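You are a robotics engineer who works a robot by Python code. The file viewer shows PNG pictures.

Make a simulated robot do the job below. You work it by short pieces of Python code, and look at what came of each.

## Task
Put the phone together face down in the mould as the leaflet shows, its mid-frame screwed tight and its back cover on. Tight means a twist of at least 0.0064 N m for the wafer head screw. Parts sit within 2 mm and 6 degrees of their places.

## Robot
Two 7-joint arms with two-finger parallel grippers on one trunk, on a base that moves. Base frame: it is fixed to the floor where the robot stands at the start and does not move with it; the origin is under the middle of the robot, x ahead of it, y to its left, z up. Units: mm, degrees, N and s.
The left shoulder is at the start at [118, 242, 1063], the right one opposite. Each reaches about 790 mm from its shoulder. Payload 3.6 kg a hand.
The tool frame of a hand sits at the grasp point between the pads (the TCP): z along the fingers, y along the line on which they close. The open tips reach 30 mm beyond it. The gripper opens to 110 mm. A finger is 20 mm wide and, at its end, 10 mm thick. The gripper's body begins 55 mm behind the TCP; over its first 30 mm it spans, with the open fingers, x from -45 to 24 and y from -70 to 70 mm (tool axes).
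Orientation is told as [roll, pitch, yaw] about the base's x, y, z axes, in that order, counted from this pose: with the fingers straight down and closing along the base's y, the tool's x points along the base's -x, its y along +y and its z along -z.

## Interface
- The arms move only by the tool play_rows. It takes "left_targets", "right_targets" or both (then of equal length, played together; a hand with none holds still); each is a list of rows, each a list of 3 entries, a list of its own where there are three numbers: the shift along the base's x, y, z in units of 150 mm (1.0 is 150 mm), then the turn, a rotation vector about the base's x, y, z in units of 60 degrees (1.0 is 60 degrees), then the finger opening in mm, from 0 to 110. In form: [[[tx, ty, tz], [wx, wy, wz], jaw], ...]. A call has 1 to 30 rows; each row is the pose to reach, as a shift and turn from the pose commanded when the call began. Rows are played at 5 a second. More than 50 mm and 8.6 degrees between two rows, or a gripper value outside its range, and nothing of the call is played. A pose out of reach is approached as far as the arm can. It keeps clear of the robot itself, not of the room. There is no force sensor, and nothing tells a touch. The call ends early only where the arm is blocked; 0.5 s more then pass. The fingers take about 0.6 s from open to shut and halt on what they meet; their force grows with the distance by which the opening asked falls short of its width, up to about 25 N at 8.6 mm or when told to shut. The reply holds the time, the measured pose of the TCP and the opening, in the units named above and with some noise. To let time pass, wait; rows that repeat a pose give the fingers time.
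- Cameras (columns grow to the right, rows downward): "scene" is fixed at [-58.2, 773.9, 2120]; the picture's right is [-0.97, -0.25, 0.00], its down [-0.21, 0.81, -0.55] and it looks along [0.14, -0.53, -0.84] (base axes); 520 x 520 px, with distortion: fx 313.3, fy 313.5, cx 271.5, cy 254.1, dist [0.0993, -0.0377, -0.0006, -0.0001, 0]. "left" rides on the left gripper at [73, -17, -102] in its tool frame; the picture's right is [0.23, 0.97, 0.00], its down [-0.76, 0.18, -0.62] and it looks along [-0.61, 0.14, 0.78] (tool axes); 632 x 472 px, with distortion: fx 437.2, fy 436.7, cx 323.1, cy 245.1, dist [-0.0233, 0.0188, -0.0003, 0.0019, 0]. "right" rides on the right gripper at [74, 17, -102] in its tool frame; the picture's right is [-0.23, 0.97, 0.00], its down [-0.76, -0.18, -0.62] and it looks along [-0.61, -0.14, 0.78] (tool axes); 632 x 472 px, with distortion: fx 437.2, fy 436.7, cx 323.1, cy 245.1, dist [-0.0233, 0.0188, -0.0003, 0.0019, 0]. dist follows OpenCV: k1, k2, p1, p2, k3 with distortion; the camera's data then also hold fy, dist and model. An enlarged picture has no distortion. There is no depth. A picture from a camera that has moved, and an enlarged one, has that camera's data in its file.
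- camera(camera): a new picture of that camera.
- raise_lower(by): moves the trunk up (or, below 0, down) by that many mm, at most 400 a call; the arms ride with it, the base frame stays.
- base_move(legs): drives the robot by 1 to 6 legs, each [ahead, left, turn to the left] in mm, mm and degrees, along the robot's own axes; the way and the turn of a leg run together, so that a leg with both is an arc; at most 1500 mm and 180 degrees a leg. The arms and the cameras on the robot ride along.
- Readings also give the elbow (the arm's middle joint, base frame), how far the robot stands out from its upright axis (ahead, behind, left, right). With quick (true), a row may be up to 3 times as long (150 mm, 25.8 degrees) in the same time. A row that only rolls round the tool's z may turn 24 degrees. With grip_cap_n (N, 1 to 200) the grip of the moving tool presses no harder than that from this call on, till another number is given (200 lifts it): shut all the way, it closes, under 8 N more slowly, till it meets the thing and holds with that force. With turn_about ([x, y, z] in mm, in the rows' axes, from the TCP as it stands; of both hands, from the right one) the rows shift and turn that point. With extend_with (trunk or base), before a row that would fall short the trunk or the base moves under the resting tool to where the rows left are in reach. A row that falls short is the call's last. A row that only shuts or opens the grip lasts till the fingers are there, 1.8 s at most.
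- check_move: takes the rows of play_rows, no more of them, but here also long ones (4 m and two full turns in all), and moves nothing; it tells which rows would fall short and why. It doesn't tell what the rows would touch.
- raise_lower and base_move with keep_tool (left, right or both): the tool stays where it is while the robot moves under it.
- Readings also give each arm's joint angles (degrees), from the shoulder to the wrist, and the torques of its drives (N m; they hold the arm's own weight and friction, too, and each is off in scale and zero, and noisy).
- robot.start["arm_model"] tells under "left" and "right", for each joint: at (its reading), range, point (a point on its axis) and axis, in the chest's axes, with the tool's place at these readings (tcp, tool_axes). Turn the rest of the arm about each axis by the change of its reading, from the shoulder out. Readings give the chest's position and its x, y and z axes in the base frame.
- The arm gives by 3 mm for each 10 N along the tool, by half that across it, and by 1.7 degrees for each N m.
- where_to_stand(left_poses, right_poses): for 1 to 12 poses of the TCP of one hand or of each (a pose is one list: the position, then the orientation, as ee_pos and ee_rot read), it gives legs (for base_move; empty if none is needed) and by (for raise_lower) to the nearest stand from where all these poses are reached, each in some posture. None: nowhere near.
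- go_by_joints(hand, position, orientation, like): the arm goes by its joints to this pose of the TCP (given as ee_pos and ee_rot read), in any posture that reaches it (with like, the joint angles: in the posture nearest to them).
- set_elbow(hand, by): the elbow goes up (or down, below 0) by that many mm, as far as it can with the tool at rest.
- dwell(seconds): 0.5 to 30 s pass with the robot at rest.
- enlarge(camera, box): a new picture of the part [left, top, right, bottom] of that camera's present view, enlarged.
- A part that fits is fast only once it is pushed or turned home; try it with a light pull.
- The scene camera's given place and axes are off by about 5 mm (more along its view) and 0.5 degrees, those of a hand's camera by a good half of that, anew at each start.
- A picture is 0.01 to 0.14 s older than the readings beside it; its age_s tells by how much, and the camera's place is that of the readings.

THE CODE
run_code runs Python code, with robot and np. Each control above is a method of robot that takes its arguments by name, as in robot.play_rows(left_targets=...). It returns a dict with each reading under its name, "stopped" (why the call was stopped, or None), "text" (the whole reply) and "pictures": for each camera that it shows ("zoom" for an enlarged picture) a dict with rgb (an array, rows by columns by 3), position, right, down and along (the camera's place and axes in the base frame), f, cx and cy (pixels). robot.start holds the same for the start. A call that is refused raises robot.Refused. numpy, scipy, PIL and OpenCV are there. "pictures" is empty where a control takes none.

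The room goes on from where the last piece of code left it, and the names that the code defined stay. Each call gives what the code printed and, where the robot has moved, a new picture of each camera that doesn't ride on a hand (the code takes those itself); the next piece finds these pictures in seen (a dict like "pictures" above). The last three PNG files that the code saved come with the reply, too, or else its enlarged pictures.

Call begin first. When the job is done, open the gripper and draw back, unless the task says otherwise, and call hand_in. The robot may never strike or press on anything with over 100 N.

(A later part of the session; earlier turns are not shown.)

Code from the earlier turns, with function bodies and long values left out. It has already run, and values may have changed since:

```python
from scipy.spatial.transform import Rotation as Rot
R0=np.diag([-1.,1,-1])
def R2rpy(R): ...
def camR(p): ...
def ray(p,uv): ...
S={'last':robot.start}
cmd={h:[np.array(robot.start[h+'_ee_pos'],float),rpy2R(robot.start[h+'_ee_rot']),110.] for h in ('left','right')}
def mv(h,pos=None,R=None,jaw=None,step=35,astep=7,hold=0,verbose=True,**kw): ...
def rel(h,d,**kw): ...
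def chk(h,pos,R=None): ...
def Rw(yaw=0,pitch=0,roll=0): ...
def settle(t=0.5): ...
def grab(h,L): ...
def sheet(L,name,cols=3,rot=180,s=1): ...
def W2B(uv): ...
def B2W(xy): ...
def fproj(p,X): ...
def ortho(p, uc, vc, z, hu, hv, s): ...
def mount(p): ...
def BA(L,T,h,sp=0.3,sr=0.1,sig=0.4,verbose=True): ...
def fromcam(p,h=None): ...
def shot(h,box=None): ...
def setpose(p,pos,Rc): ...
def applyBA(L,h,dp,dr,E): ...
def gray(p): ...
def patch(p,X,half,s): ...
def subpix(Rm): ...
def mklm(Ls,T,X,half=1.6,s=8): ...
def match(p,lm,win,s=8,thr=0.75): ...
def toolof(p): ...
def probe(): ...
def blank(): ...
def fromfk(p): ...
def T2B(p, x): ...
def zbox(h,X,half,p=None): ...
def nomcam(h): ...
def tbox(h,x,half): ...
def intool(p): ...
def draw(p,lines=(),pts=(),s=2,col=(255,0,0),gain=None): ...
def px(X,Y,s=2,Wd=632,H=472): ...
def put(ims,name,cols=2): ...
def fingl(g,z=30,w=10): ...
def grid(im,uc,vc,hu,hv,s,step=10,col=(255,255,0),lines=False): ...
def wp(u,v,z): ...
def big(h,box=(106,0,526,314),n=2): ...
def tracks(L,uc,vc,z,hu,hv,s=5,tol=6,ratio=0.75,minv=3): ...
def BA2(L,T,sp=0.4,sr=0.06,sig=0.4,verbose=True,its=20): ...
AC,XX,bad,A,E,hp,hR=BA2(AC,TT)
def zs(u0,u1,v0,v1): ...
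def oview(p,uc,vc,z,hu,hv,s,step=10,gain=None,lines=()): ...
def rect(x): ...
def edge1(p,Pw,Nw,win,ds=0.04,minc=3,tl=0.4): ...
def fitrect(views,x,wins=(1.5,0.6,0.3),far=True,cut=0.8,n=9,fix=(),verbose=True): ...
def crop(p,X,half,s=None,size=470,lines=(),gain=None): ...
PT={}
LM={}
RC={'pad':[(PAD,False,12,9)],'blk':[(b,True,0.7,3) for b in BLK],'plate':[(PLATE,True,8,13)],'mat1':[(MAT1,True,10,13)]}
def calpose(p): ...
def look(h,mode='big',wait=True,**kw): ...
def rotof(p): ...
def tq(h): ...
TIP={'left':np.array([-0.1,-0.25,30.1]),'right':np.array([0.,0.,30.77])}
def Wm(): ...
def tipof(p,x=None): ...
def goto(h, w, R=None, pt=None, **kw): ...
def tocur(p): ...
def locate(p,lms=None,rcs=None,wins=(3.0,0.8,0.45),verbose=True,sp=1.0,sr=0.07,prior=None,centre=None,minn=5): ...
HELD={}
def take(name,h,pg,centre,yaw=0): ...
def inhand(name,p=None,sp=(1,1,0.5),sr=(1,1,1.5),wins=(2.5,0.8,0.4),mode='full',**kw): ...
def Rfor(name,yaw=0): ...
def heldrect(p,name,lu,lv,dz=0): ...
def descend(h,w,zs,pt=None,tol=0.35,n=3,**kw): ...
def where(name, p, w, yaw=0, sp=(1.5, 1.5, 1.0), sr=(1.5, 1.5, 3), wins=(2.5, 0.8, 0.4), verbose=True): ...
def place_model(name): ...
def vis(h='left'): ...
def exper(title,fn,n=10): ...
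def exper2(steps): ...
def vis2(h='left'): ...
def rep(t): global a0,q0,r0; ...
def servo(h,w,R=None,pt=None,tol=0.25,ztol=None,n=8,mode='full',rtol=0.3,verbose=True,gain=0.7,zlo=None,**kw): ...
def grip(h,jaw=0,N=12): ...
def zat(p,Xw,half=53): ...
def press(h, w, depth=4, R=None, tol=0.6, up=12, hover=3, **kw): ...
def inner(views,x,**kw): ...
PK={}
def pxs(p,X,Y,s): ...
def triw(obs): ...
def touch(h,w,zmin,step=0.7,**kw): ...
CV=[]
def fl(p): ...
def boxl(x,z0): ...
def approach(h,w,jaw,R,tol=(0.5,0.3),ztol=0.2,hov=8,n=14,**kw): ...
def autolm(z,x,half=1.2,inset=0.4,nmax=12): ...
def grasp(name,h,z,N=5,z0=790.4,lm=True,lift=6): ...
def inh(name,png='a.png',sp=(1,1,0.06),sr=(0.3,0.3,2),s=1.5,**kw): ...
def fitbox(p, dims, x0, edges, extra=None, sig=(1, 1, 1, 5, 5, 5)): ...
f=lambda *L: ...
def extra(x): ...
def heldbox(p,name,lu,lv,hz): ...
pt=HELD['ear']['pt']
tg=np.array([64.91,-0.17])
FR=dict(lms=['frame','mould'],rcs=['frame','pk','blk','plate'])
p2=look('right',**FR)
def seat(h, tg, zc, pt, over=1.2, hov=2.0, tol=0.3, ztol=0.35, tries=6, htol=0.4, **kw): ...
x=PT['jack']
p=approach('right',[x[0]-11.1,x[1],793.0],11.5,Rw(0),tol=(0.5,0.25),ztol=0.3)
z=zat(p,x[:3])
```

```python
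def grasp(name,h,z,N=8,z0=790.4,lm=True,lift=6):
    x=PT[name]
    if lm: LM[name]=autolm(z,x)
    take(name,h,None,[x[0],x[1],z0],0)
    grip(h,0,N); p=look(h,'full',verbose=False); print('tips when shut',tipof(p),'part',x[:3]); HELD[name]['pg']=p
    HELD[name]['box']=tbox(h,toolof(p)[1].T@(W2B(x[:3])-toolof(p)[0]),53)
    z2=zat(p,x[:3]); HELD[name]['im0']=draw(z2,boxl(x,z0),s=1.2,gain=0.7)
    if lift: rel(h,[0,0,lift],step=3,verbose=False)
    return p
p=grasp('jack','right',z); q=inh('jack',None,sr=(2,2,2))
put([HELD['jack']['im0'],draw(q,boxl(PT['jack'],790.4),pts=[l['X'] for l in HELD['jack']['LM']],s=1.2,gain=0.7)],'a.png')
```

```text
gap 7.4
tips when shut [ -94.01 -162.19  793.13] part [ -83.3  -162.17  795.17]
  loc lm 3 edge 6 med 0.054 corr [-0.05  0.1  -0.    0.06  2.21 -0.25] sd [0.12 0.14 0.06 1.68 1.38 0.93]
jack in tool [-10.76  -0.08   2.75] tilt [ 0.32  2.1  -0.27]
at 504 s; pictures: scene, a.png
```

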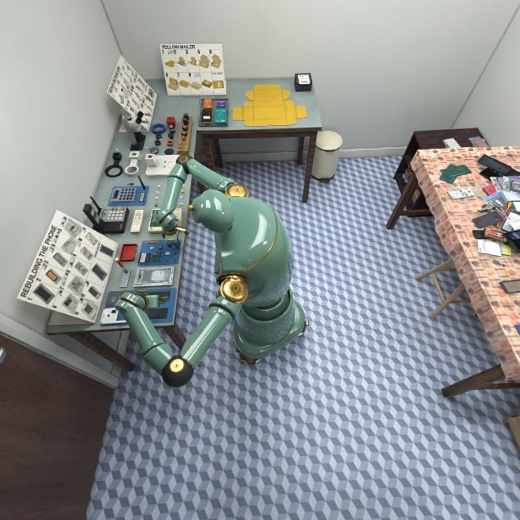

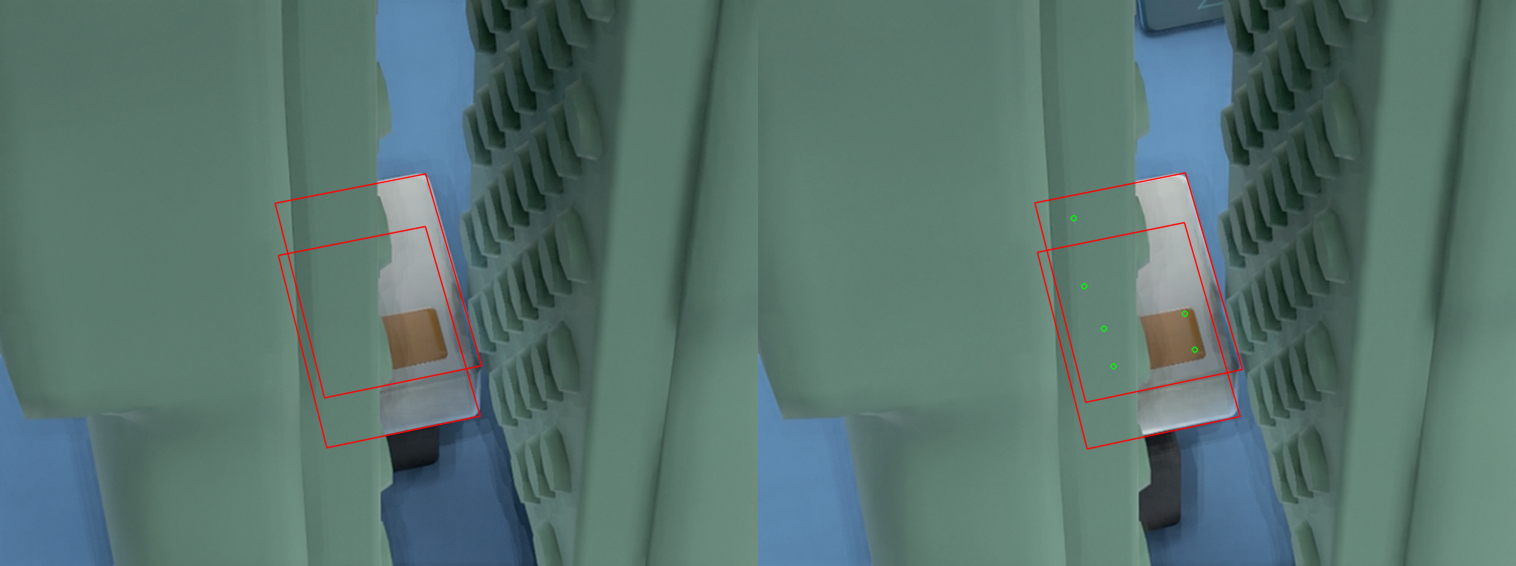

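```python
def shutpose(name):
    H=HELD[name]; tp,tR=toolof(H['pg']); H['pt']=tR.T@(W2B(H['c'])-tp); H['Rt']=tR.T@H['A']; print(name,H['pt']-TIP[H['h']]); return H['pt']
def carry(name,tg,z,up=835,**kw):
    H=HELD[name]; h=H['h']; pt=H['pt']; c=B2W(cmd[h][0]+cmd[h][1]@pt)
    goto(h,[c[0],c[1],up],pt=pt,step=15,verbose=False); goto(h,[tg[0],tg[1],up],Rfor(name),pt=pt,step=25,verbose=False); goto(h,[tg[0],tg[1],z+7],pt=pt,step=15,verbose=False)
    return servo(h,[tg[0],tg[1],z],Rfor(name),pt=pt,tol=0.6,ztol=0.8,**kw)
def showheld(p,name,dims,lines=(),png='a.png',half=48,s=1.3):
    z=zat(p,tipof(p,HELD[name]['pt']),half); im=draw(z,[W2B(l) for l in lines]+[(l,(0,255,0)) for l in heldbox(p,name,*dims)],s=s,gain=0.7)
    if png: put(im,png)
    return im
pt=shutpose('jack'); tg=PK['jack'][:2]
p=carry('jack',tg,803,**FR); im1=showheld(p,'jack',(11.8,7.9,4.8),[rect(PK['jack'])],None)
p=seat('right',tg,797.55,pt,hov=2.6,over=0.8,tol=0.4,ztol=0.7,**FR); im2=showheld(p,'jack',(11.8,7.9,4.8),[rect(PK['jack'])],None); put([im1,im2],'a.png')
```

```text
jack [-10.71   0.02   2.75]
servo right it 2 at [ 62.65 -17.48 802.84] err [ 0.21 -0.23 -0.16] rot err [ 0.01  0.11 -0.02] sd [0.14 0.18 0.14] OK
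 try 0 hover err [-0.27  0.17  2.16] down err [0.14 0.05 0.1 ] tips z 800.39 [15.2   1.66  5.51] OK
at 515 s; pictures: scene, a.png
```

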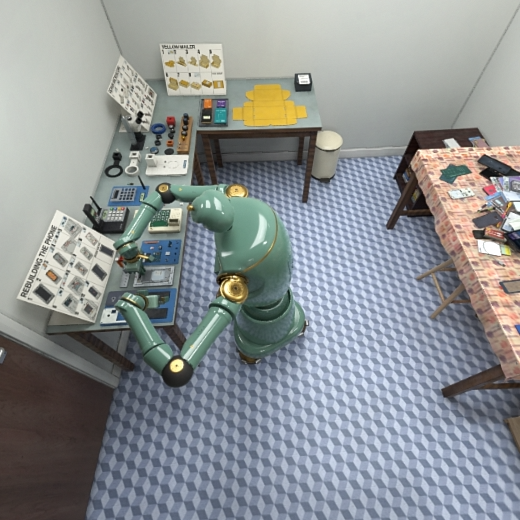

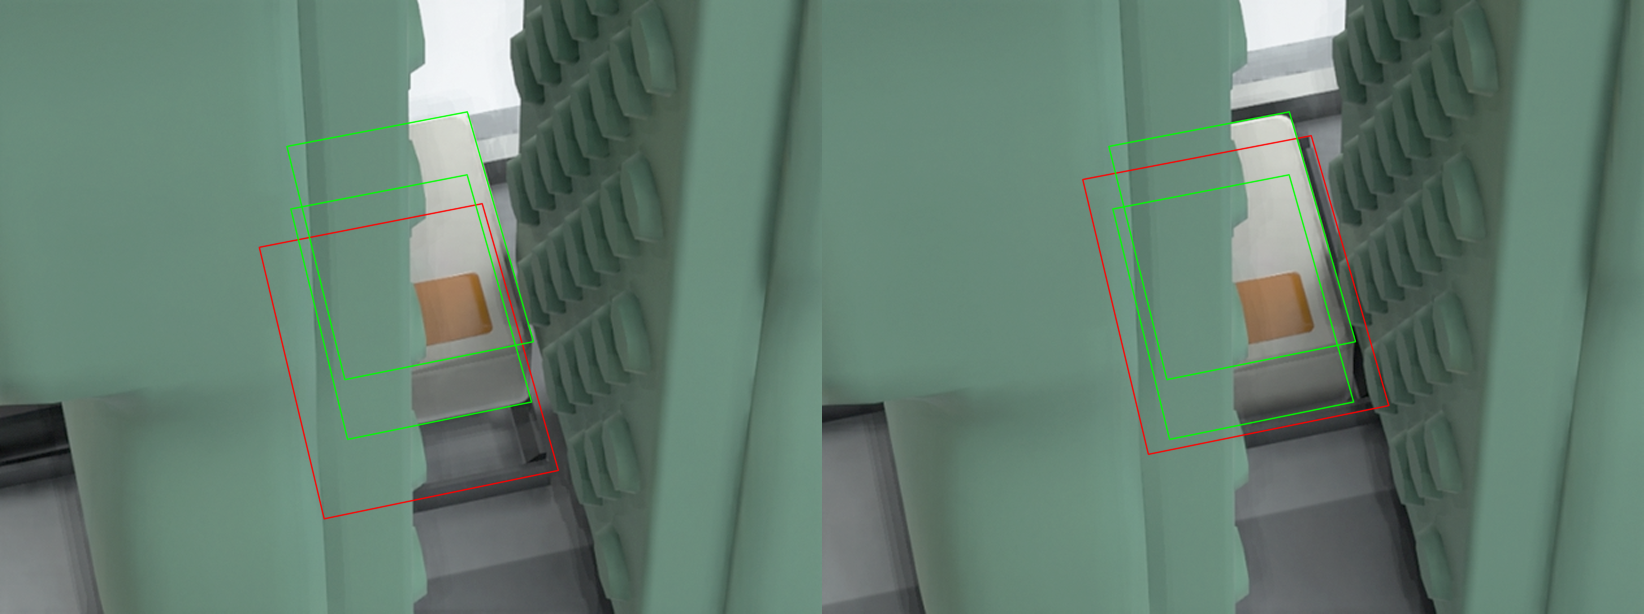

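```python
mv('right',jaw=11.5,verbose=False); settle(); rel('right',[0,0,14],step=5,verbose=False); mv('right',jaw=60,verbose=False); goto('right',[56,-5,815],verbose=False)
RC['pk']=[(PK[n],True,0.7,5) for n in ('fcam',)]
p=look('right',**FR); z=zat(p,[63,-5,799],70)
put(draw(z,[W2B(rect(PK[n])) for n in ('ear','jack','fcam')]+[(W2B(rect([64.91,-0.17,800.85,5.8,12.8,0])),(0,255,0)),(W2B(rect([62.44,-17.25,802.35,11.8,7.9,0])),(0,255,0))],s=2,gain=0.7),'a.png')
```

```text
loc lm 8 edge 93 med 0.078 corr [0.4  0.53 0.8  0.02 0.12 0.02] sd [0.17 0.18 0.11 0.06 0.06 0.04]
at 519 s; pictures: scene, a.png
```

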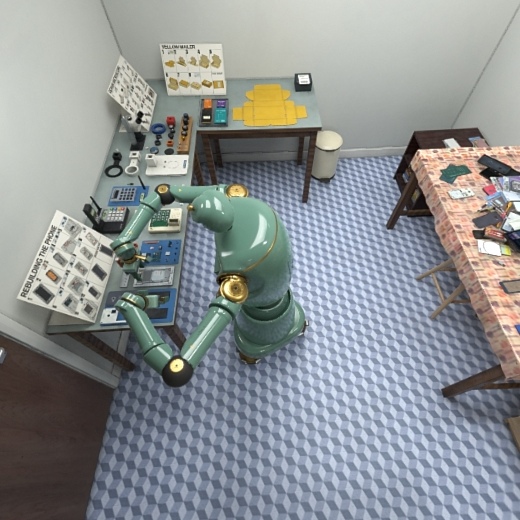

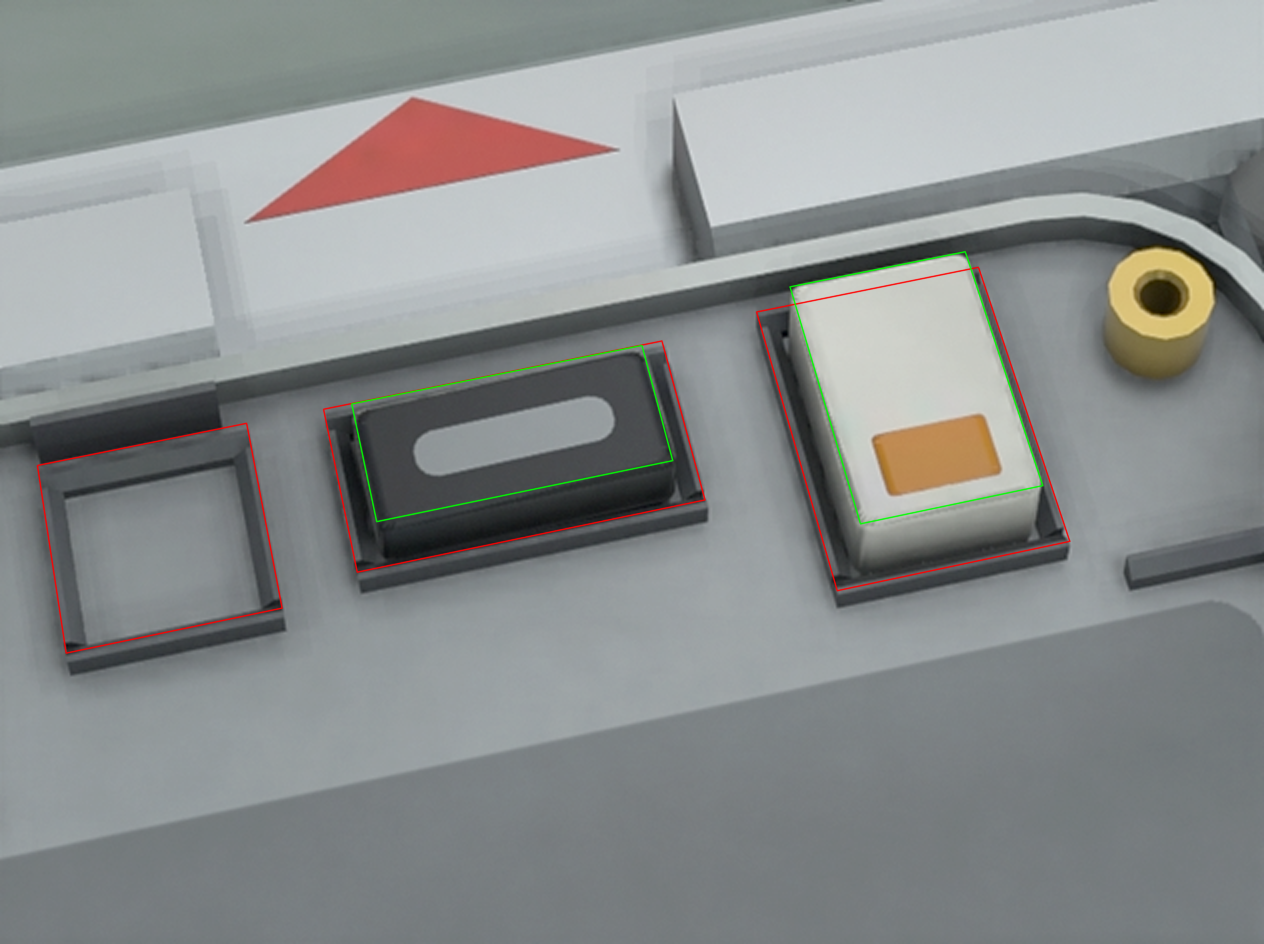

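```python
MO=dict(lms=['mould','board','batt','cover'],rcs=['blk','plate','mat1','board','batt'])
F0=np.array([0.22,-0.2,796.28]); FN=F0.copy(); FY=0.; PK0={k:v.copy() for k,v in PK.items()}
def refresh(h,w=(10,0,835),R=None):
    global FN,FY,PK
    goto(h,w,R,jaw=110,verbose=False); p=look(h,**MO)
    c,rv=where('frame',p,FN,yaw=FY,sp=(.5,.5,.05),sr=(.05,.05,.4),wins=(1.2,0.5,0.3))
    FN=np.r_[c[:2],796.28]; FY=rv[2]; Rz=Rot.from_euler('z',FY,degrees=True).as_matrix(); HELD['frame']['now']=(W2B(FN),Rz); place_model('frame')
    for k,v in PK0.items(): PK[k]=np.r_[FN+Rz@(v[:3]-F0),v[3:5],FY]
    return p
p=refresh('right')
mv('right',jaw=0,verbose=False,grip_cap_n=12); goto('right',[58,-17.25,815],verbose=False)
p=press('right',[58,PK['jack'][1],802.35],depth=2.5,**FR)
```

```text
loc lm 20 edge 67 med 0.017 corr [-0.09  0.59  1.24  0.07  0.01  0.05] sd [0.14 0.16 0.1  0.04 0.04 0.03]
  loc lm 31 edge 51 med 0.024 corr [ 0.38 -0.06 -0.02  0.    0.05  0.14] sd [0.03 0.02 0.04 0.05 0.04 0.03]
frame lies at [ -0.16  -0.14 796.3 ] rot [-0.   -0.05 -0.14]
servo right it 2 at [ 57.72 -17.23 805.34] err [-0.28  0.11 -0.01] rot err [0. 0. 0.] sd [0.14 0.16 0.1 ] OK
pressed at [ 58.35 -16.21 802.2 ] dtorque [-2.66 -0.53 -1.43]
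at 532 s; pictures: scene, 1330_zoom.png, 1331_zoom.png, 1332_zoom.png
```

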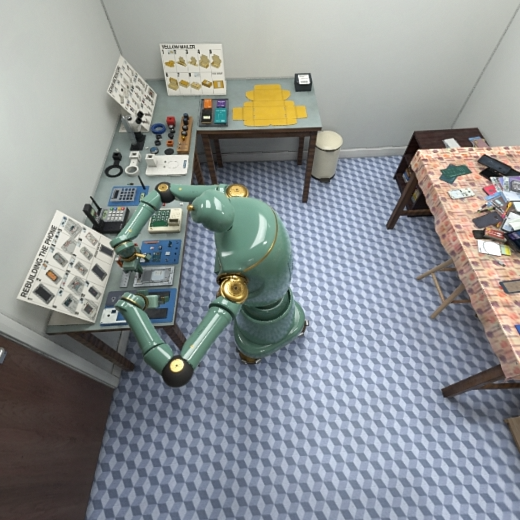

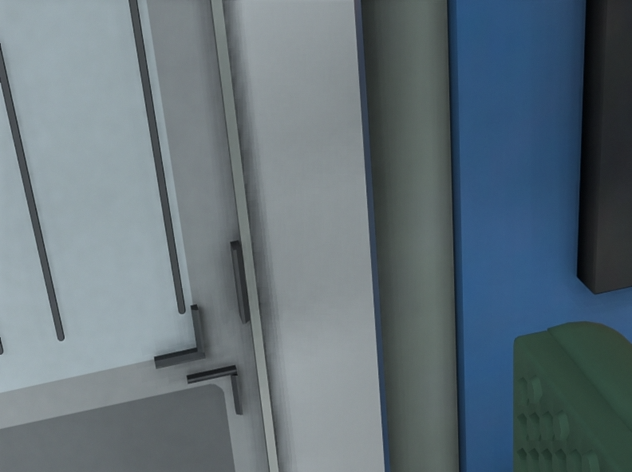

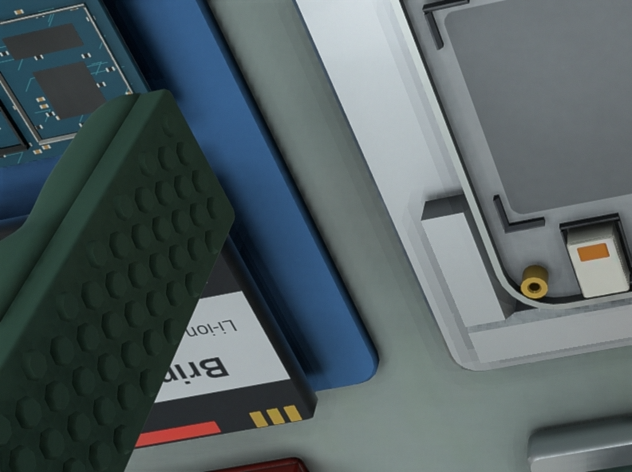

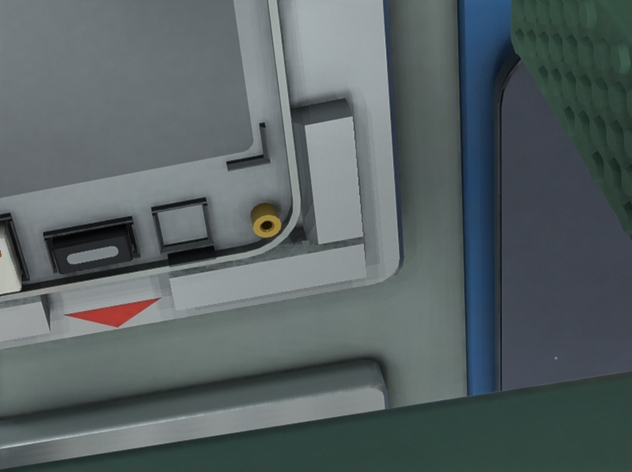

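```python
p=refresh('right')
x=PT['fcam']; goto('right',[x[0]-10.9,x[1],840],jaw=10.5)
p=approach('right',[x[0]-10.9,x[1],792.05],10.5,Rw(0),tol=(0.35,0.25),ztol=0.25,n=25)
z=zat(p,x[:3]); put(draw(z,boxl(x,790.4)+[(l,(255,255,0)) for l in fl(p)],s=1.0,gain=0.7),'a.png')
```

```text
loc lm 22 edge 64 med 0.019 corr [ 0.45 -0.35  0.94 -0.   -0.03  0.03] sd [0.15 0.16 0.1  0.04 0.04 0.03]
  loc lm 29 edge 52 med 0.021 corr [-0.08  0.   -0.02 -0.    0.05 -0.03] sd [0.03 0.02 0.04 0.05 0.04 0.03]
frame lies at [ -0.08  -0.15 796.3 ] rot [ 0.   -0.05 -0.12]
right t 534.7 pos [608.9  39.1 870.6] err [-1.89  1.24 -0.17] rot [ 0.6  0.1 17.4] gap 81.5
servo right it 4 at [ -93.78 -125.69  800.23] err [0.37 0.41 0.18] rot err [-0.35 -0.09  0.11] sd [0.08 0.14 0.1 ] not within tol
servo right it 25 at [ -94.67 -125.43  792.18] err [-0.52  0.67  0.13] rot err [-0.22  0.17 -0.18] sd [0.08 0.14 0.11] not within tol
at 567 s; pictures: scene, a.png
```

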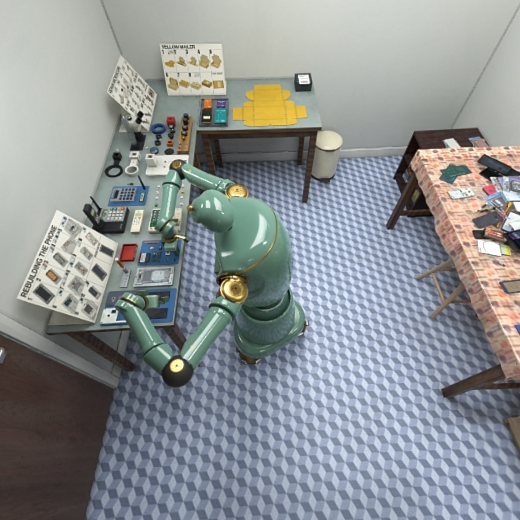

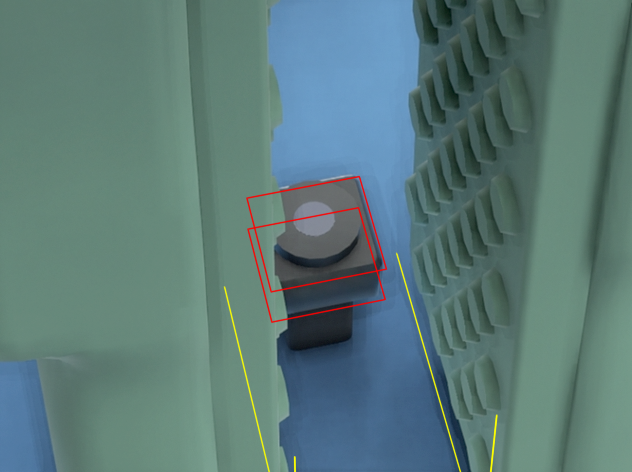

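```python
def refit(name,z,wins=(0.8,0.4,0.25)):
    PT[name]=fitrect([z],PT[name],wins=wins,cut=0.7,n=7,fix=(2,3,4)); RC[name]=[(PT[name].copy(),True,0.6,5)]; return PT[name]
x=refit('fcam',z)
p=servo('right',[x[0]-10.9,x[1],792.05],None,tol=(0.4,0.3),ztol=0.3,n=25,gain=0.55)
z=zat(p,x[:3]); x=refit('fcam',z); put(draw(z,boxl(x,790.4)+[(l,(255,255,0)) for l in fl(p)],s=1.0,gain=0.7),'a.png'); print(rotof(p))
```

```text
[ -83.09 -125.98  793.81    6.82    7.01    0.17] n [4 0 0 7] med 0.006
servo right it 22 at [ -93.78 -126.18  792.1 ] err [ 0.22 -0.2   0.05] rot err [0. 0. 0.] sd [0.1  0.14 0.11] OK
[ -83.02 -125.94  793.81    6.82    7.01    0.22] n [3 0 0 7] med 0.003
[-0.27  0.23 -0.2 ]
at 588 s; pictures: scene, a.png
```

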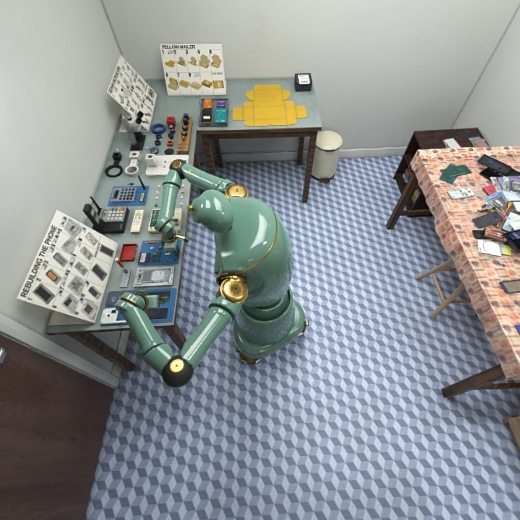

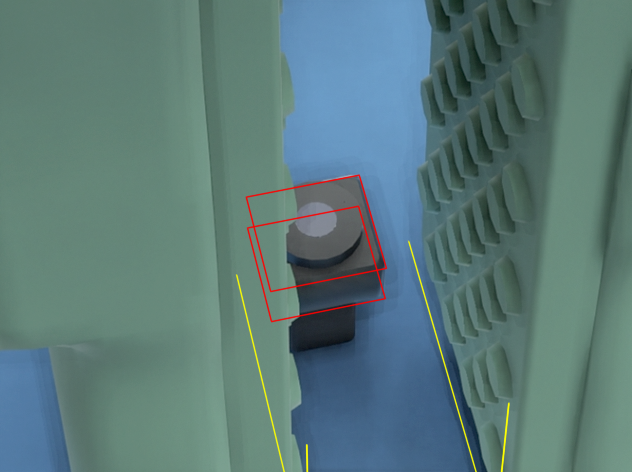

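```python
p=grasp('fcam','right',z); pt=shutpose('fcam'); settle(); H=HELD['fcam']
def heldzoom(name,s=1.2,**kw):
    H=HELD[name]; z=setpose(shot(H['h'],H['box']),H['pg']['position'],camR(H['pg'])); return z,draw(z,boxl(PT[name],H['c'][2]),s=s,gain=0.7)
zz,im=heldzoom('fcam'); put([H['im0'],im],'a.png')
```

```text
gap 5.6
tips when shut [ -93.98 -126.08  792.42] part [ -83.02 -125.94  793.81]
fcam [-10.97   0.11   1.98]
at 591 s; pictures: scene, a.png
```

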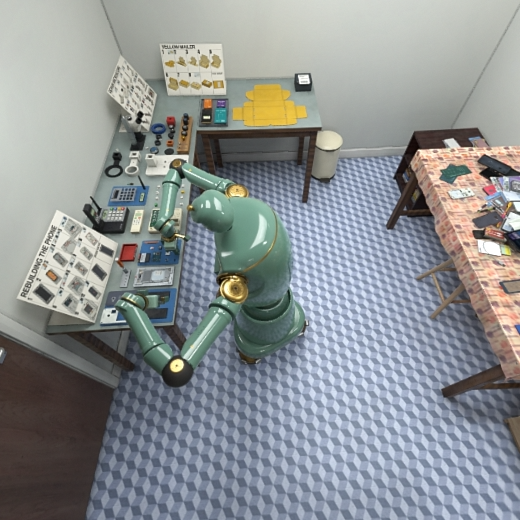

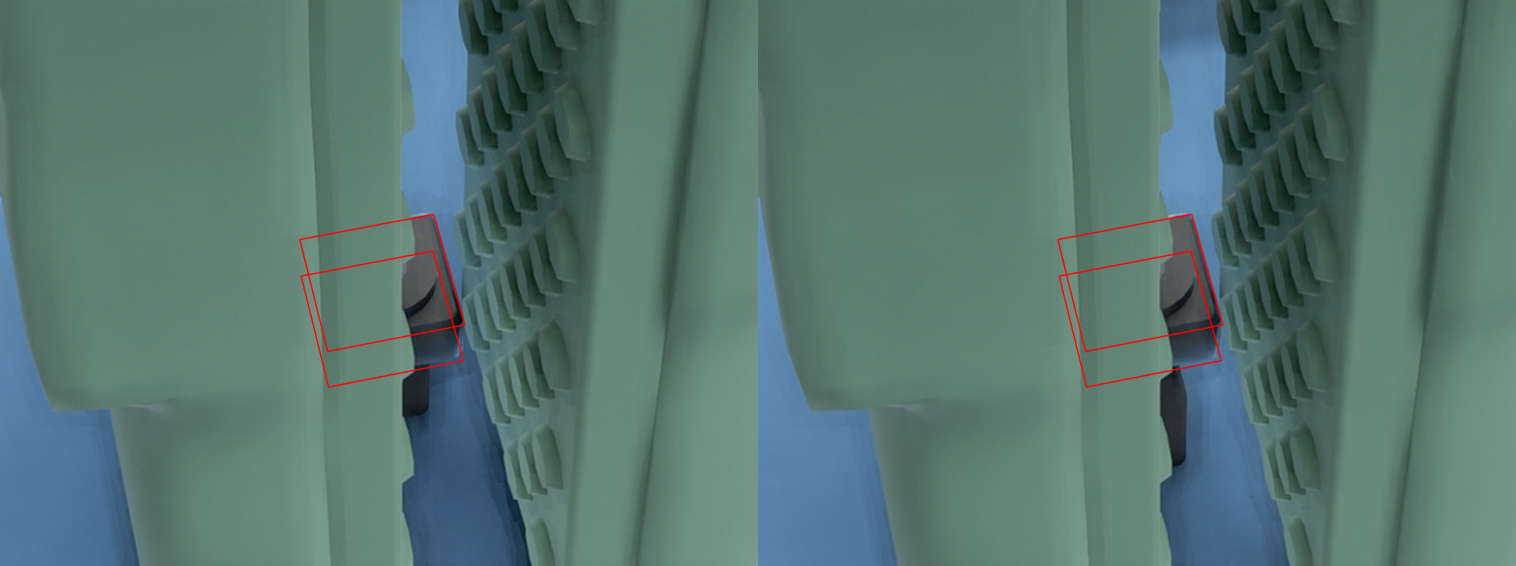

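```python
H['pt'][1]=TIP['right'][1]; pt=H['pt']; tg=PK['fcam'][:2]; print(tg); RC['pk']=[(PK[n],True,0.7,5) for n in ('ear','jack')]
p=carry('fcam',tg,803,**FR)
p=seat('right',tg,798.85,pt,hov=1.8,over=0.7,tol=0.28,ztol=0.3,**FR); showheld(p,'fcam',(6.9,7,3.4),[rect(PK['fcam'])],half=40)
```

```text
[64.12 15.24]
servo right it 1 at [ 63.79  15.44 802.65] err [-0.33  0.2  -0.35] rot err [ 0.1  -0.14  0.08] sd [0.14 0.14 0.1 ] OK
 try 0 hover err [-0.26 -0.2   2.07] down err [-0.67 -0.04 -0.59] tips z 800.27 [16.25  0.6   6.22] 
 try 1 hover err [-0.06  0.03  1.8 ] down err [-0.09  0.32 -0.03] tips z 800.77 [14.94  0.37  5.49] 
 try 2 hover err [-0.25  0.08  2.18] down err [ 0.09  0.25 -0.07] tips z 800.76 [15.2   0.28  5.62] OK
at 615 s; pictures: scene, a.png
```

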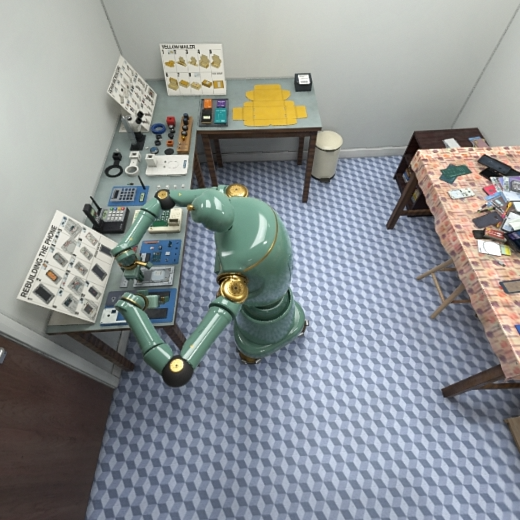

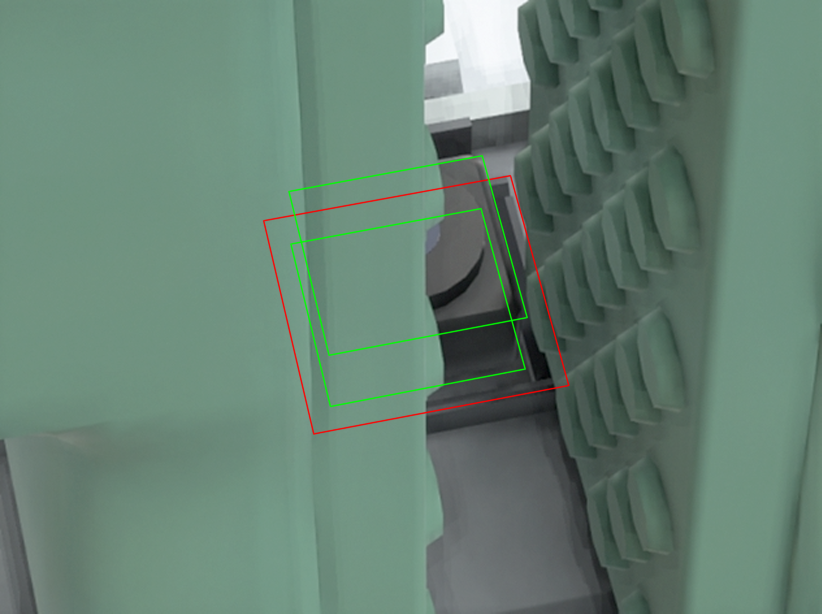

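```python
H['pt'][1]=TIP['right'][1]+0.22; pt=H['pt']; rel('right',[0,0,2.6],verbose=False)
p=seat('right',tg,798.8,pt,hov=1.8,over=0.7,tol=(0.3,0.22),ztol=0.3,tries=8,**FR); showheld(p,'fcam',(6.9,6.9,3.4),[rect(PK['fcam'])],half=40)
```

```text
try 0 hover err [-0.11 -0.11  1.96] down err [ 0.05 -0.12 -0.07] tips z 800.73 [15.1   1.18  5.28] OK
at 620 s; pictures: scene, a.png
```

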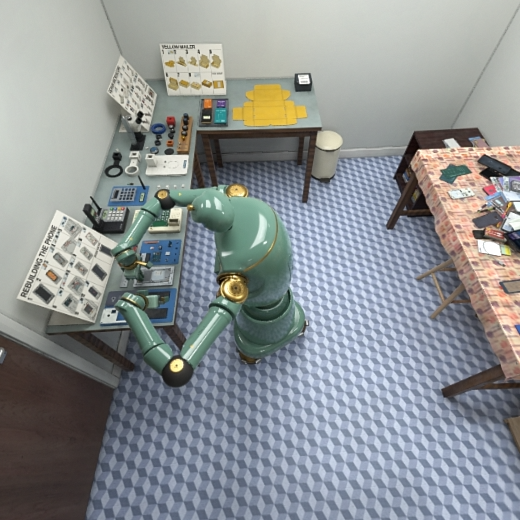

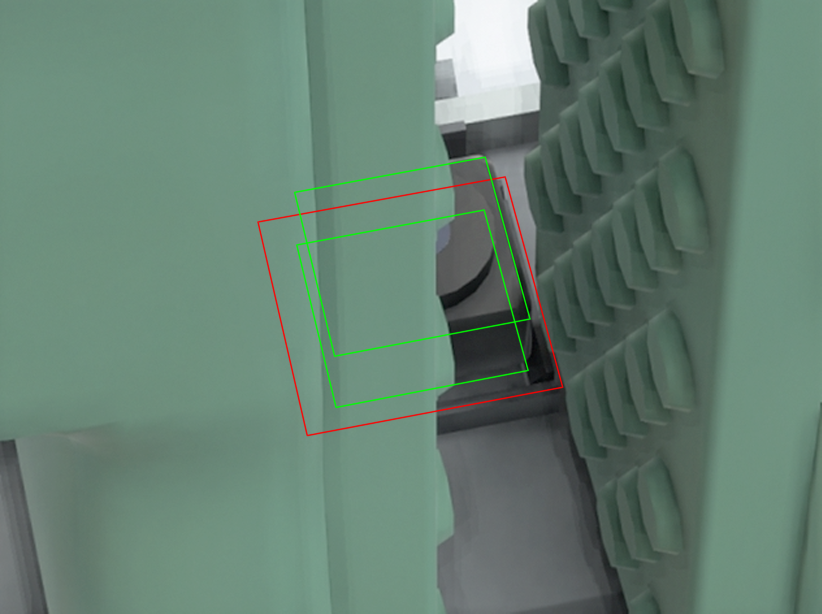

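```python
mv('right',jaw=9.5,verbose=False); settle(); print(S['last']['right_finger_gap']); rel('right',[0,0,14],step=5,verbose=False); mv('right',jaw=60,verbose=False); goto('right',[56,5,815],verbose=False)
p=look('right',**FR); z=zat(p,[63,0,799],75)
put(draw(z,[W2B(rect(PK[n])) for n in ('ear','jack','fcam')]+[(W2B(rect(np.r_[PK[n][:2],d])),(0,255,0)) for n,d in (('ear',[800.85,5.8,12.8,0]),('jack',[802.35,11.8,7.9,0]),('fcam',[800.95,6.9,6.9,0]))],s=1.6,gain=0.7),'a.png')
```

```text
11.5
  loc lm 5 edge 82 med 0.076 corr [-0.19  0.99  1.08  0.04 -0.08 -0.02] sd [0.16 0.19 0.13 0.06 0.06 0.04]
at 625 s; pictures: scene, a.png
```

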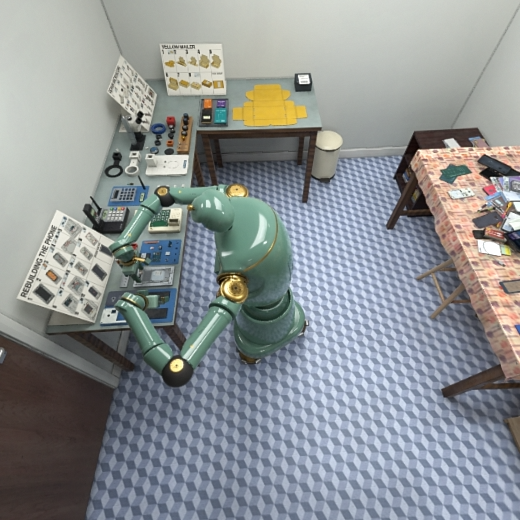

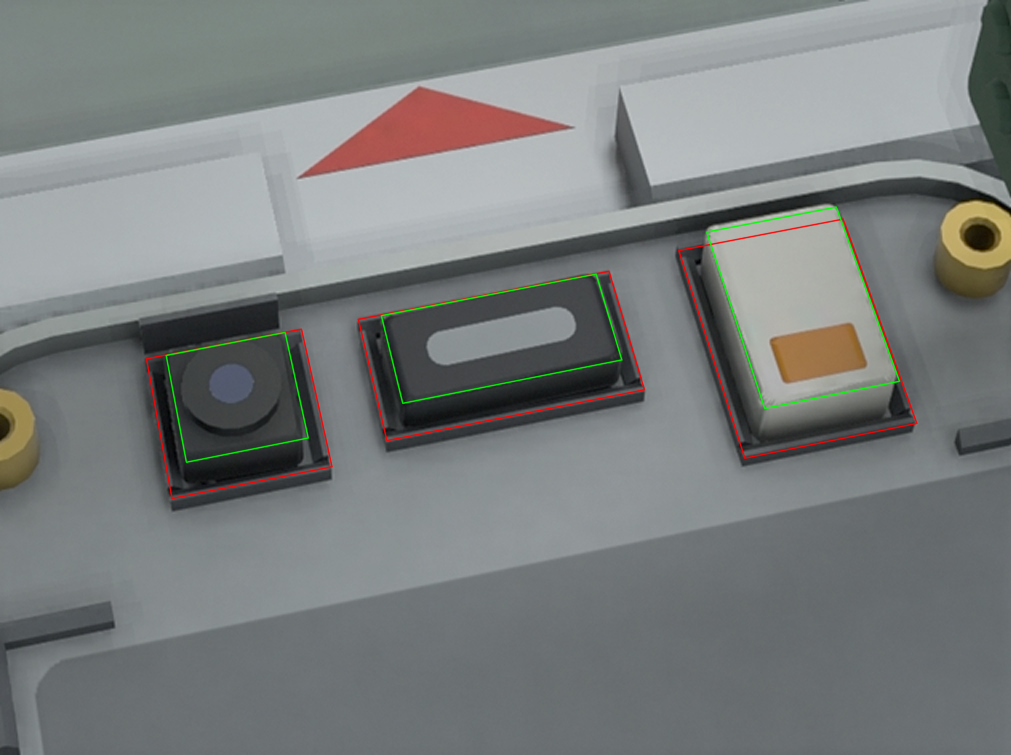

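```python
mv('right',jaw=0,verbose=False,grip_cap_n=12); goto('right',[58,15.2,815],verbose=False)
p=press('right',[58,15.2,801.75],depth=2.5,**FR)
def uncrop(p,X,half,size,xy):
    q=fproj(p,W2B(X)); r=half*p['f']/np.linalg.norm(W2B(X)-p['position']); k=size/(2*r); return (q[0]+(size/2-xy[0])/k,q[1]+(size/2-xy[1])/k)
SBv=[CV[0],AC[1],CV[3],CV[2],CV[1],AC[0]]; SBc=np.array([-50,-187,790.])
put([crop(p,SBc,22,size=600,gain=0.6) for p in SBv],'a.png',3)
```

```text
servo right it 1 at [ 58.1   15.28 804.23] err [ 0.1   0.08 -0.52] rot err [0. 0. 0.] sd [0.15 0.16 0.12] OK
pressed at [ 57.79  15.68 802.09] dtorque [-2.87 -0.17 -1.3 ]
at 632 s; pictures: scene, a.png
```

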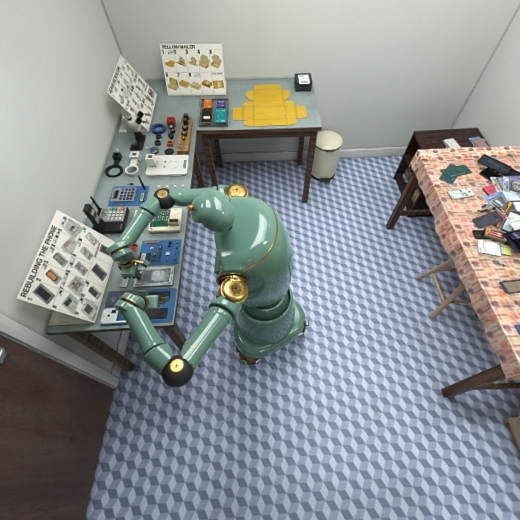

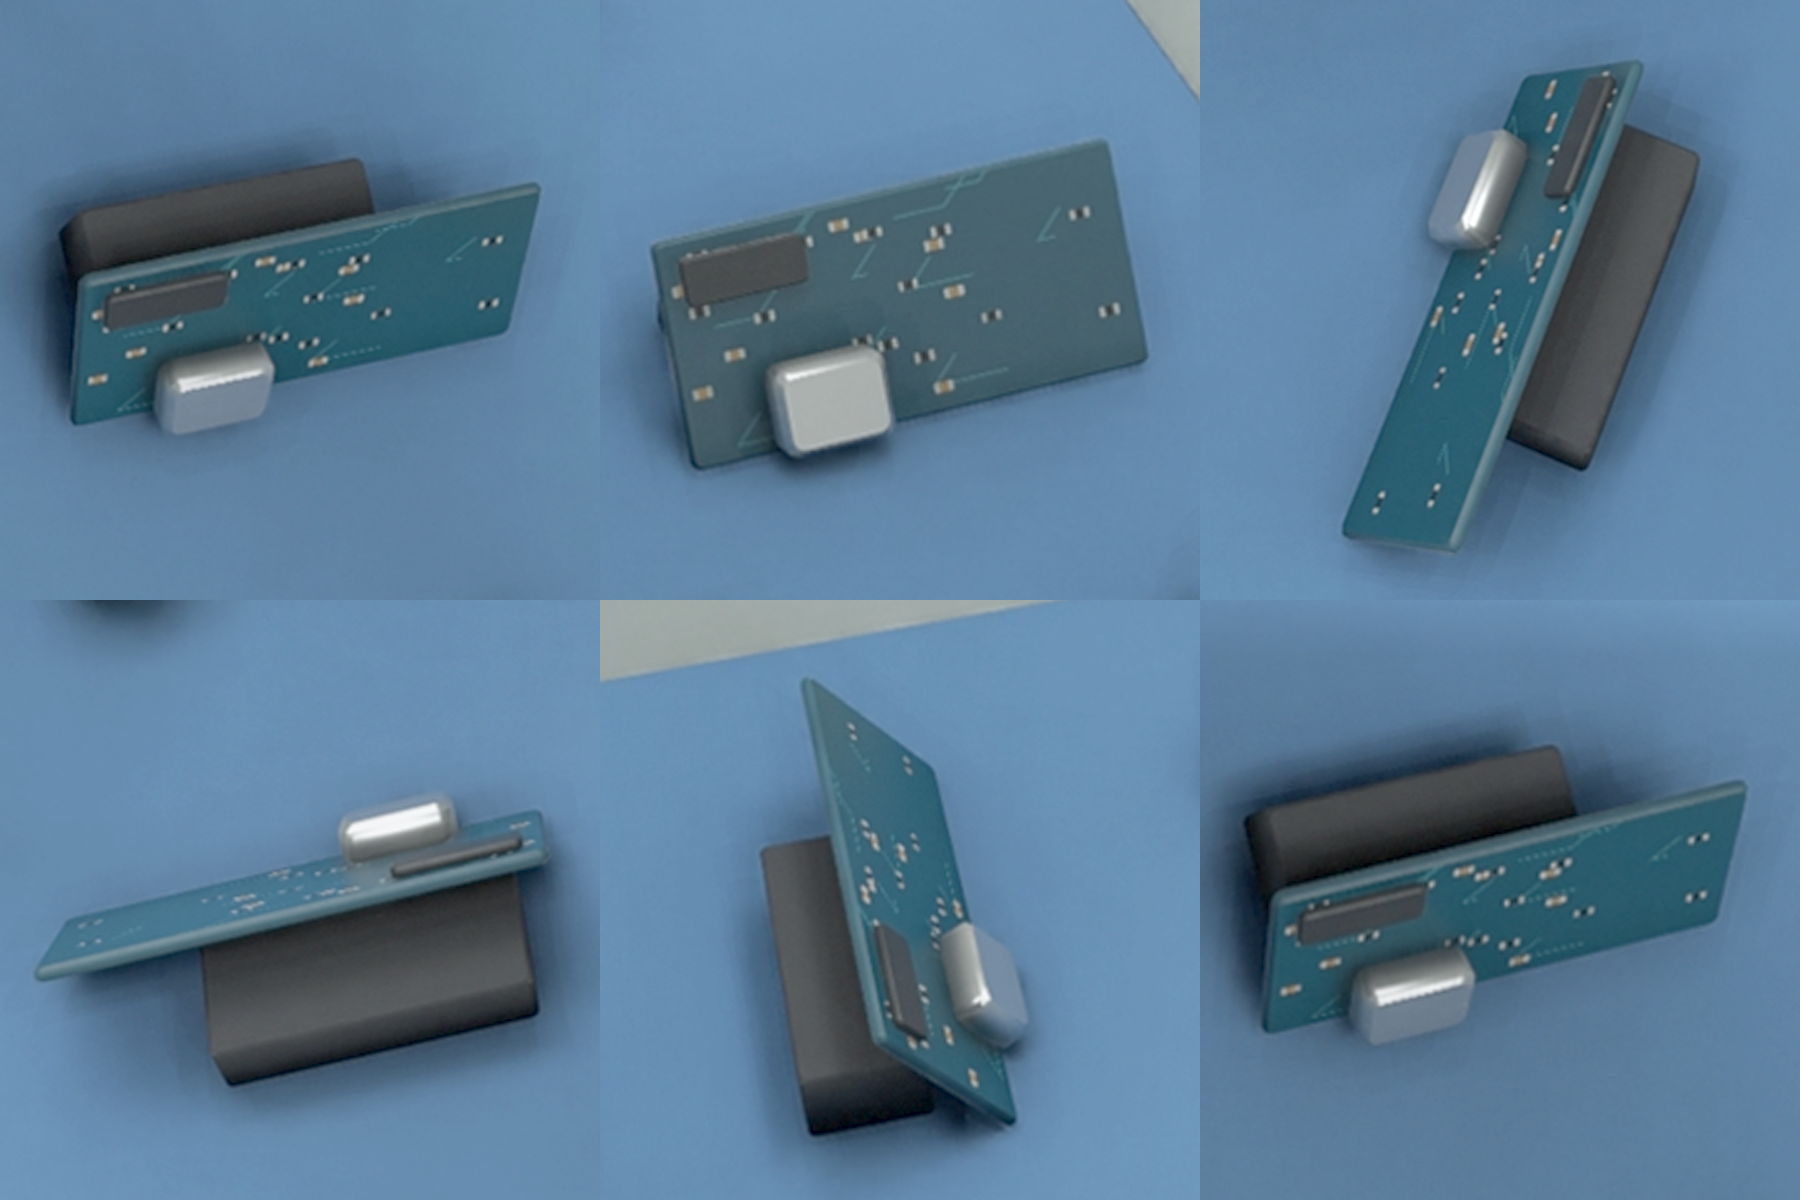

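```python
obs={'A':{0:(98,379),1:(103,393),2:(351,90),4:(373,478),5:(90,390)},'B':{0:(492,240),1:(480,213),2:(234,494),4:(252,131),5:(499,238)},'C':{0:(488,303),1:(509,310),2:(179,502),4:(308,165),5:(496,297)},'D':{0:(265,261),1:(238,225),2:(356,240),4:(266,295),5:(265,271)},'E':{0:(319,361),1:(344,386),2:(237,316),4:(358,309),5:(319,360)}}
PP={}
for k,o in obs.items():
    PP[k],e=triw([(SBv[i],uncrop(SBv[i],SBc,22,600,xy)) for i,xy in o.items()]); print(k,PP[k],e)
Q=np.array(list(PP.values())); c=Q.mean(0); n=np.linalg.svd(Q-c)[2][2]; n*=np.sign(n[2]); print(n,np.degrees(np.arccos(n[2])),(Q-c)@n)
def onplane(p,uv,c,n):
    o,v=ray(p,uv); o=B2W(o); v=Wm().T@v; return o+v*((c-o)@n)/(v@n)
cs=[onplane(SBv[1],uncrop(SBv[1],SBc,22,600,xy),c,n) for xy in ((52,247),(507,141),(548,358),(96,470))]; cs=np.array(cs); print(cs)
ey=(cs[0]+cs[3]-cs[1]-cs[2]); print(np.linalg.norm(ey)/2); ey/=np.linalg.norm(ey); ex=np.cross(ey,n); RS=np.c_[ex,ey,n]; CS=cs.mean(0); print(CS,RS,Rot.from_matrix(RS).as_euler('xyz',degrees=True))
# virtual copies of the views in which the board lies flat with its top face centre at VS
VS=np.array([-300.,0,791.4])
def virt(p,C=None,R=None):
    C=CS if C is None else C; R=RS if R is None else R
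    Rb=Wm()@R.T@Wm().T; return setpose(p,W2B(VS)+Rb@(p['position']-W2B(C)),Rb@camR(p))
SBV=[virt(p) for p in SBv]
xs=fitrect([SBV[i] for i in (0,1,4,5,2)],[-300,0,791.4,15.8,33.8,0],wins=(0.5,0.3),fix=(2,),cut=0.8)
put([oview(SBV[i],-300,0,791.4,11,20,20,step=5,gain=0.7,lines=[rect(xs)]) for i in (1,0)],'a.png')
```

```text
A [ -52.56 -171.59  788.19] [0.06 0.04 0.07 0.07 0.11]
B [ -48.91 -200.7   793.52] [0.07 0.1  0.07 0.1  0.05]
C [ -52.7  -201.59  787.47] [0.09 0.09 0.05 0.11 0.09]
D [ -47.53 -183.26  795.97] [0.03 0.06 0.08 0.03 0.1 ]
E [ -54.18 -188.7   785.36] [0.1  0.08 0.07 0.08 0.08]
[-0.85 -0.01  0.53] 57.755217303413694 [-0.    0.01 -0.01 -0.    0.01]
[[ -46.94 -169.87  797.13]
 [ -46.52 -203.63  797.25]
 [ -54.82 -203.76  784.08]
 [ -55.29 -170.11  783.89]]
33.70936428124532
[ -50.9  -186.84  790.59] [[ 0.53 -0.01 -0.85]
 [ 0.01  1.   -0.01]
 [ 0.85 -0.    0.53]] [ -0.48 -57.75   1.16]
[-299.81   -0.05  791.4    15.71   33.58   -0.06] n [ 0 32  9 36] med 0.029
at 632 s; pictures: a.png
```

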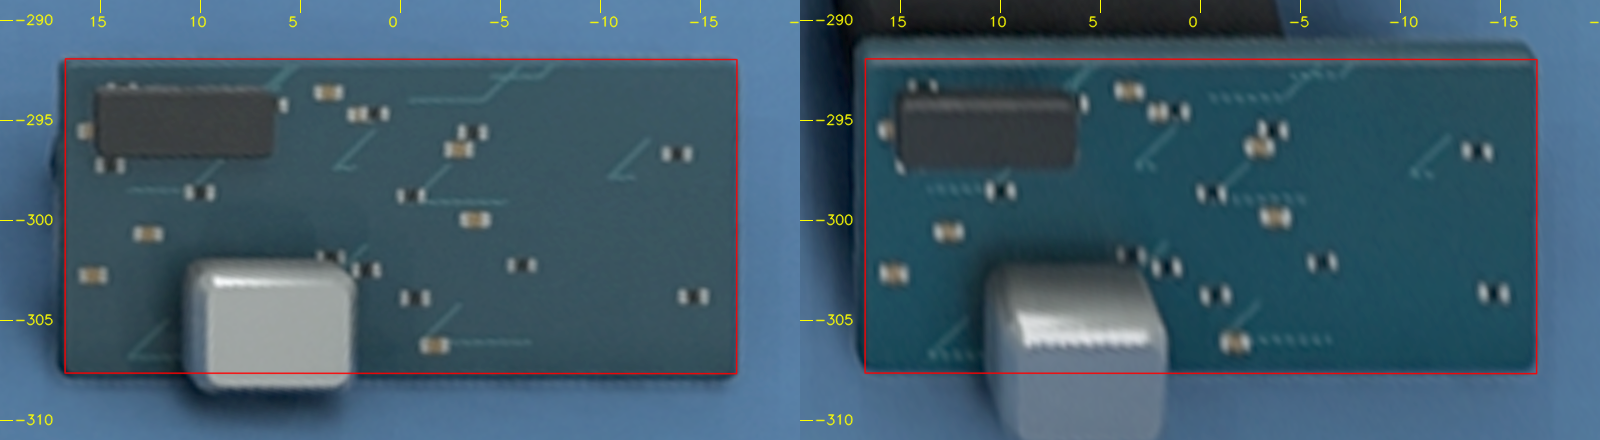

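```python
CS=CS+RS@np.array([0.03,0.03,0]); SBV=[virt(p) for p in SBv]; [gray(p) for p in SBV]
PT['sub']=np.array([-300,0,791.4,15.8,33.8,0])
pts=[(-293.6,3.6),(-294.6,1.6),(-295.6,-3.6),(-296.4,-2.9),(-298.7,-0.5),(-299.9,-3.7),(-302.2,-6.1),(-303.9,-0.7),(-306.2,-1.7),(-296.6,-13.8),(-303.8,-14.6),(-298.6,10),(-300.7,12.6),(-302.7,15.3),(-297.2,14.5),(-297.3,2.8),(-297.8,-10.7)]
LM.pop('sub',None); LMS=[{'X':wp(a,b,791.4),'views':[SBV[1],SBV[0]],'half':1.2} for a,b in pts]
def unvirt(p):
    Rb=Wm()@RS@Wm().T; return setpose(p,W2B(CS)+Rb@(p['position']-W2B(VS)),Rb@camR(p))
def locsub(p,verbose=False):
    LM['_s']=LMS
    try: q=locate(p,['_s'],[],prior=virt(calpose(p)),sp=1.2,sr=0.05,wins=(3,0.8,0.4),verbose=verbose)
    finally: LM.pop('_s')
    return unvirt(q)
def look(h,mode='big',wait=True,loc=None,**kw):
    if wait: settle()
    p=big(h) if mode=='big' else shot(h) if mode=='full' else shot(h,mode)
    q=locate(p,**kw) if loc is None else loc(p); S['p'+h]=q; return q
RelS=Rot.from_euler('y',25,degrees=True).as_matrix()@R0
Rs=Wm()@RS@RelS; print(R2rpy(Rs))
corner=TIP['right']+[-10,0,0]; goalS=CS+RS@np.array([6.3,0,-1.8]); print(goalS,goalS+Wm().T@Rs@[20,0,0])
goto('right',[-20,-100,870],jaw=40); back=-(Wm().T@Rs[:,2])
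chk('right',W2B(goalS)-Rs@corner,Rs)
goto('right',goalS+back*20+[0,0,25],Rs,pt=corner); goto('right',goalS+back*12+[0,0,3],Rs,pt=corner); print(S['last']['right_joint angles'])
BXS=tbox('right',TIP['right']+[-4,0,4],90)
settle(); p=locsub(shot('right',BXS),True); print(tipof(p,corner)-goalS); p2=locate(big('right')); print(tipof(p2,corner)-goalS)
subl=lambda C,R:[W2B(C+np.c_[rect([0,0,0,16,34,0])[:,:2],np.full(5,d)]@R.T) for d in (0,-1)]
put(draw(p,subl(CS,RS)+[(l,(255,255,0)) for l in fl(p)],s=1.5,gain=0.7),'a.png')
```

```text
[ -0.31 -32.75  18.05]
[ -46.   -186.73  794.98] [ -62.81 -187.    784.16]
right t 633.7 pos [672.6  84.3 900.3] err [-1.47 -0.64 -0.47] rot [-0.2  0.4 17.5] gap 40.0
every row is in reach
STOPPED None [('right hand out of reach, approached as far as the arm can', 'row 5 (row 5: joint 4 at its end (1 is at the shoulder); short by 6.0 mm and 2.0 degrees)')]
right t 635.1 pos [640.4 -10.8 857.3] err [0. 0. 0.] rot [ -0.3 -31.   18.3] gap 40.0
Traceback (most recent call last):
  File "code80", line 21, in <module>
    goto('right',goalS+back*20+[0,0,25],Rs,pt=corner); goto('right',goalS+back*12+[0,0,3],Rs,pt=corner); print(S['last']['right_joint angles'])
    ~~~~^^^^^^^^^^^^^^^^^^^^^^^^^^^^^^^^^^^^^^^^^^^^^
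  File "code39", line 7, in goto
    return mv(h,W2B(np.array(w,float))-R@pt,R,**kw)
  File "code4", line 36, in mv
    return play(h,mkrows(h,[(pos,R,jaw)],step,astep,hold),verbose,**kw)
  File "code13", line 10, in play
    raise RuntimeError('stopped')
RuntimeError: stopped
at 635 s; pictures: scene
```

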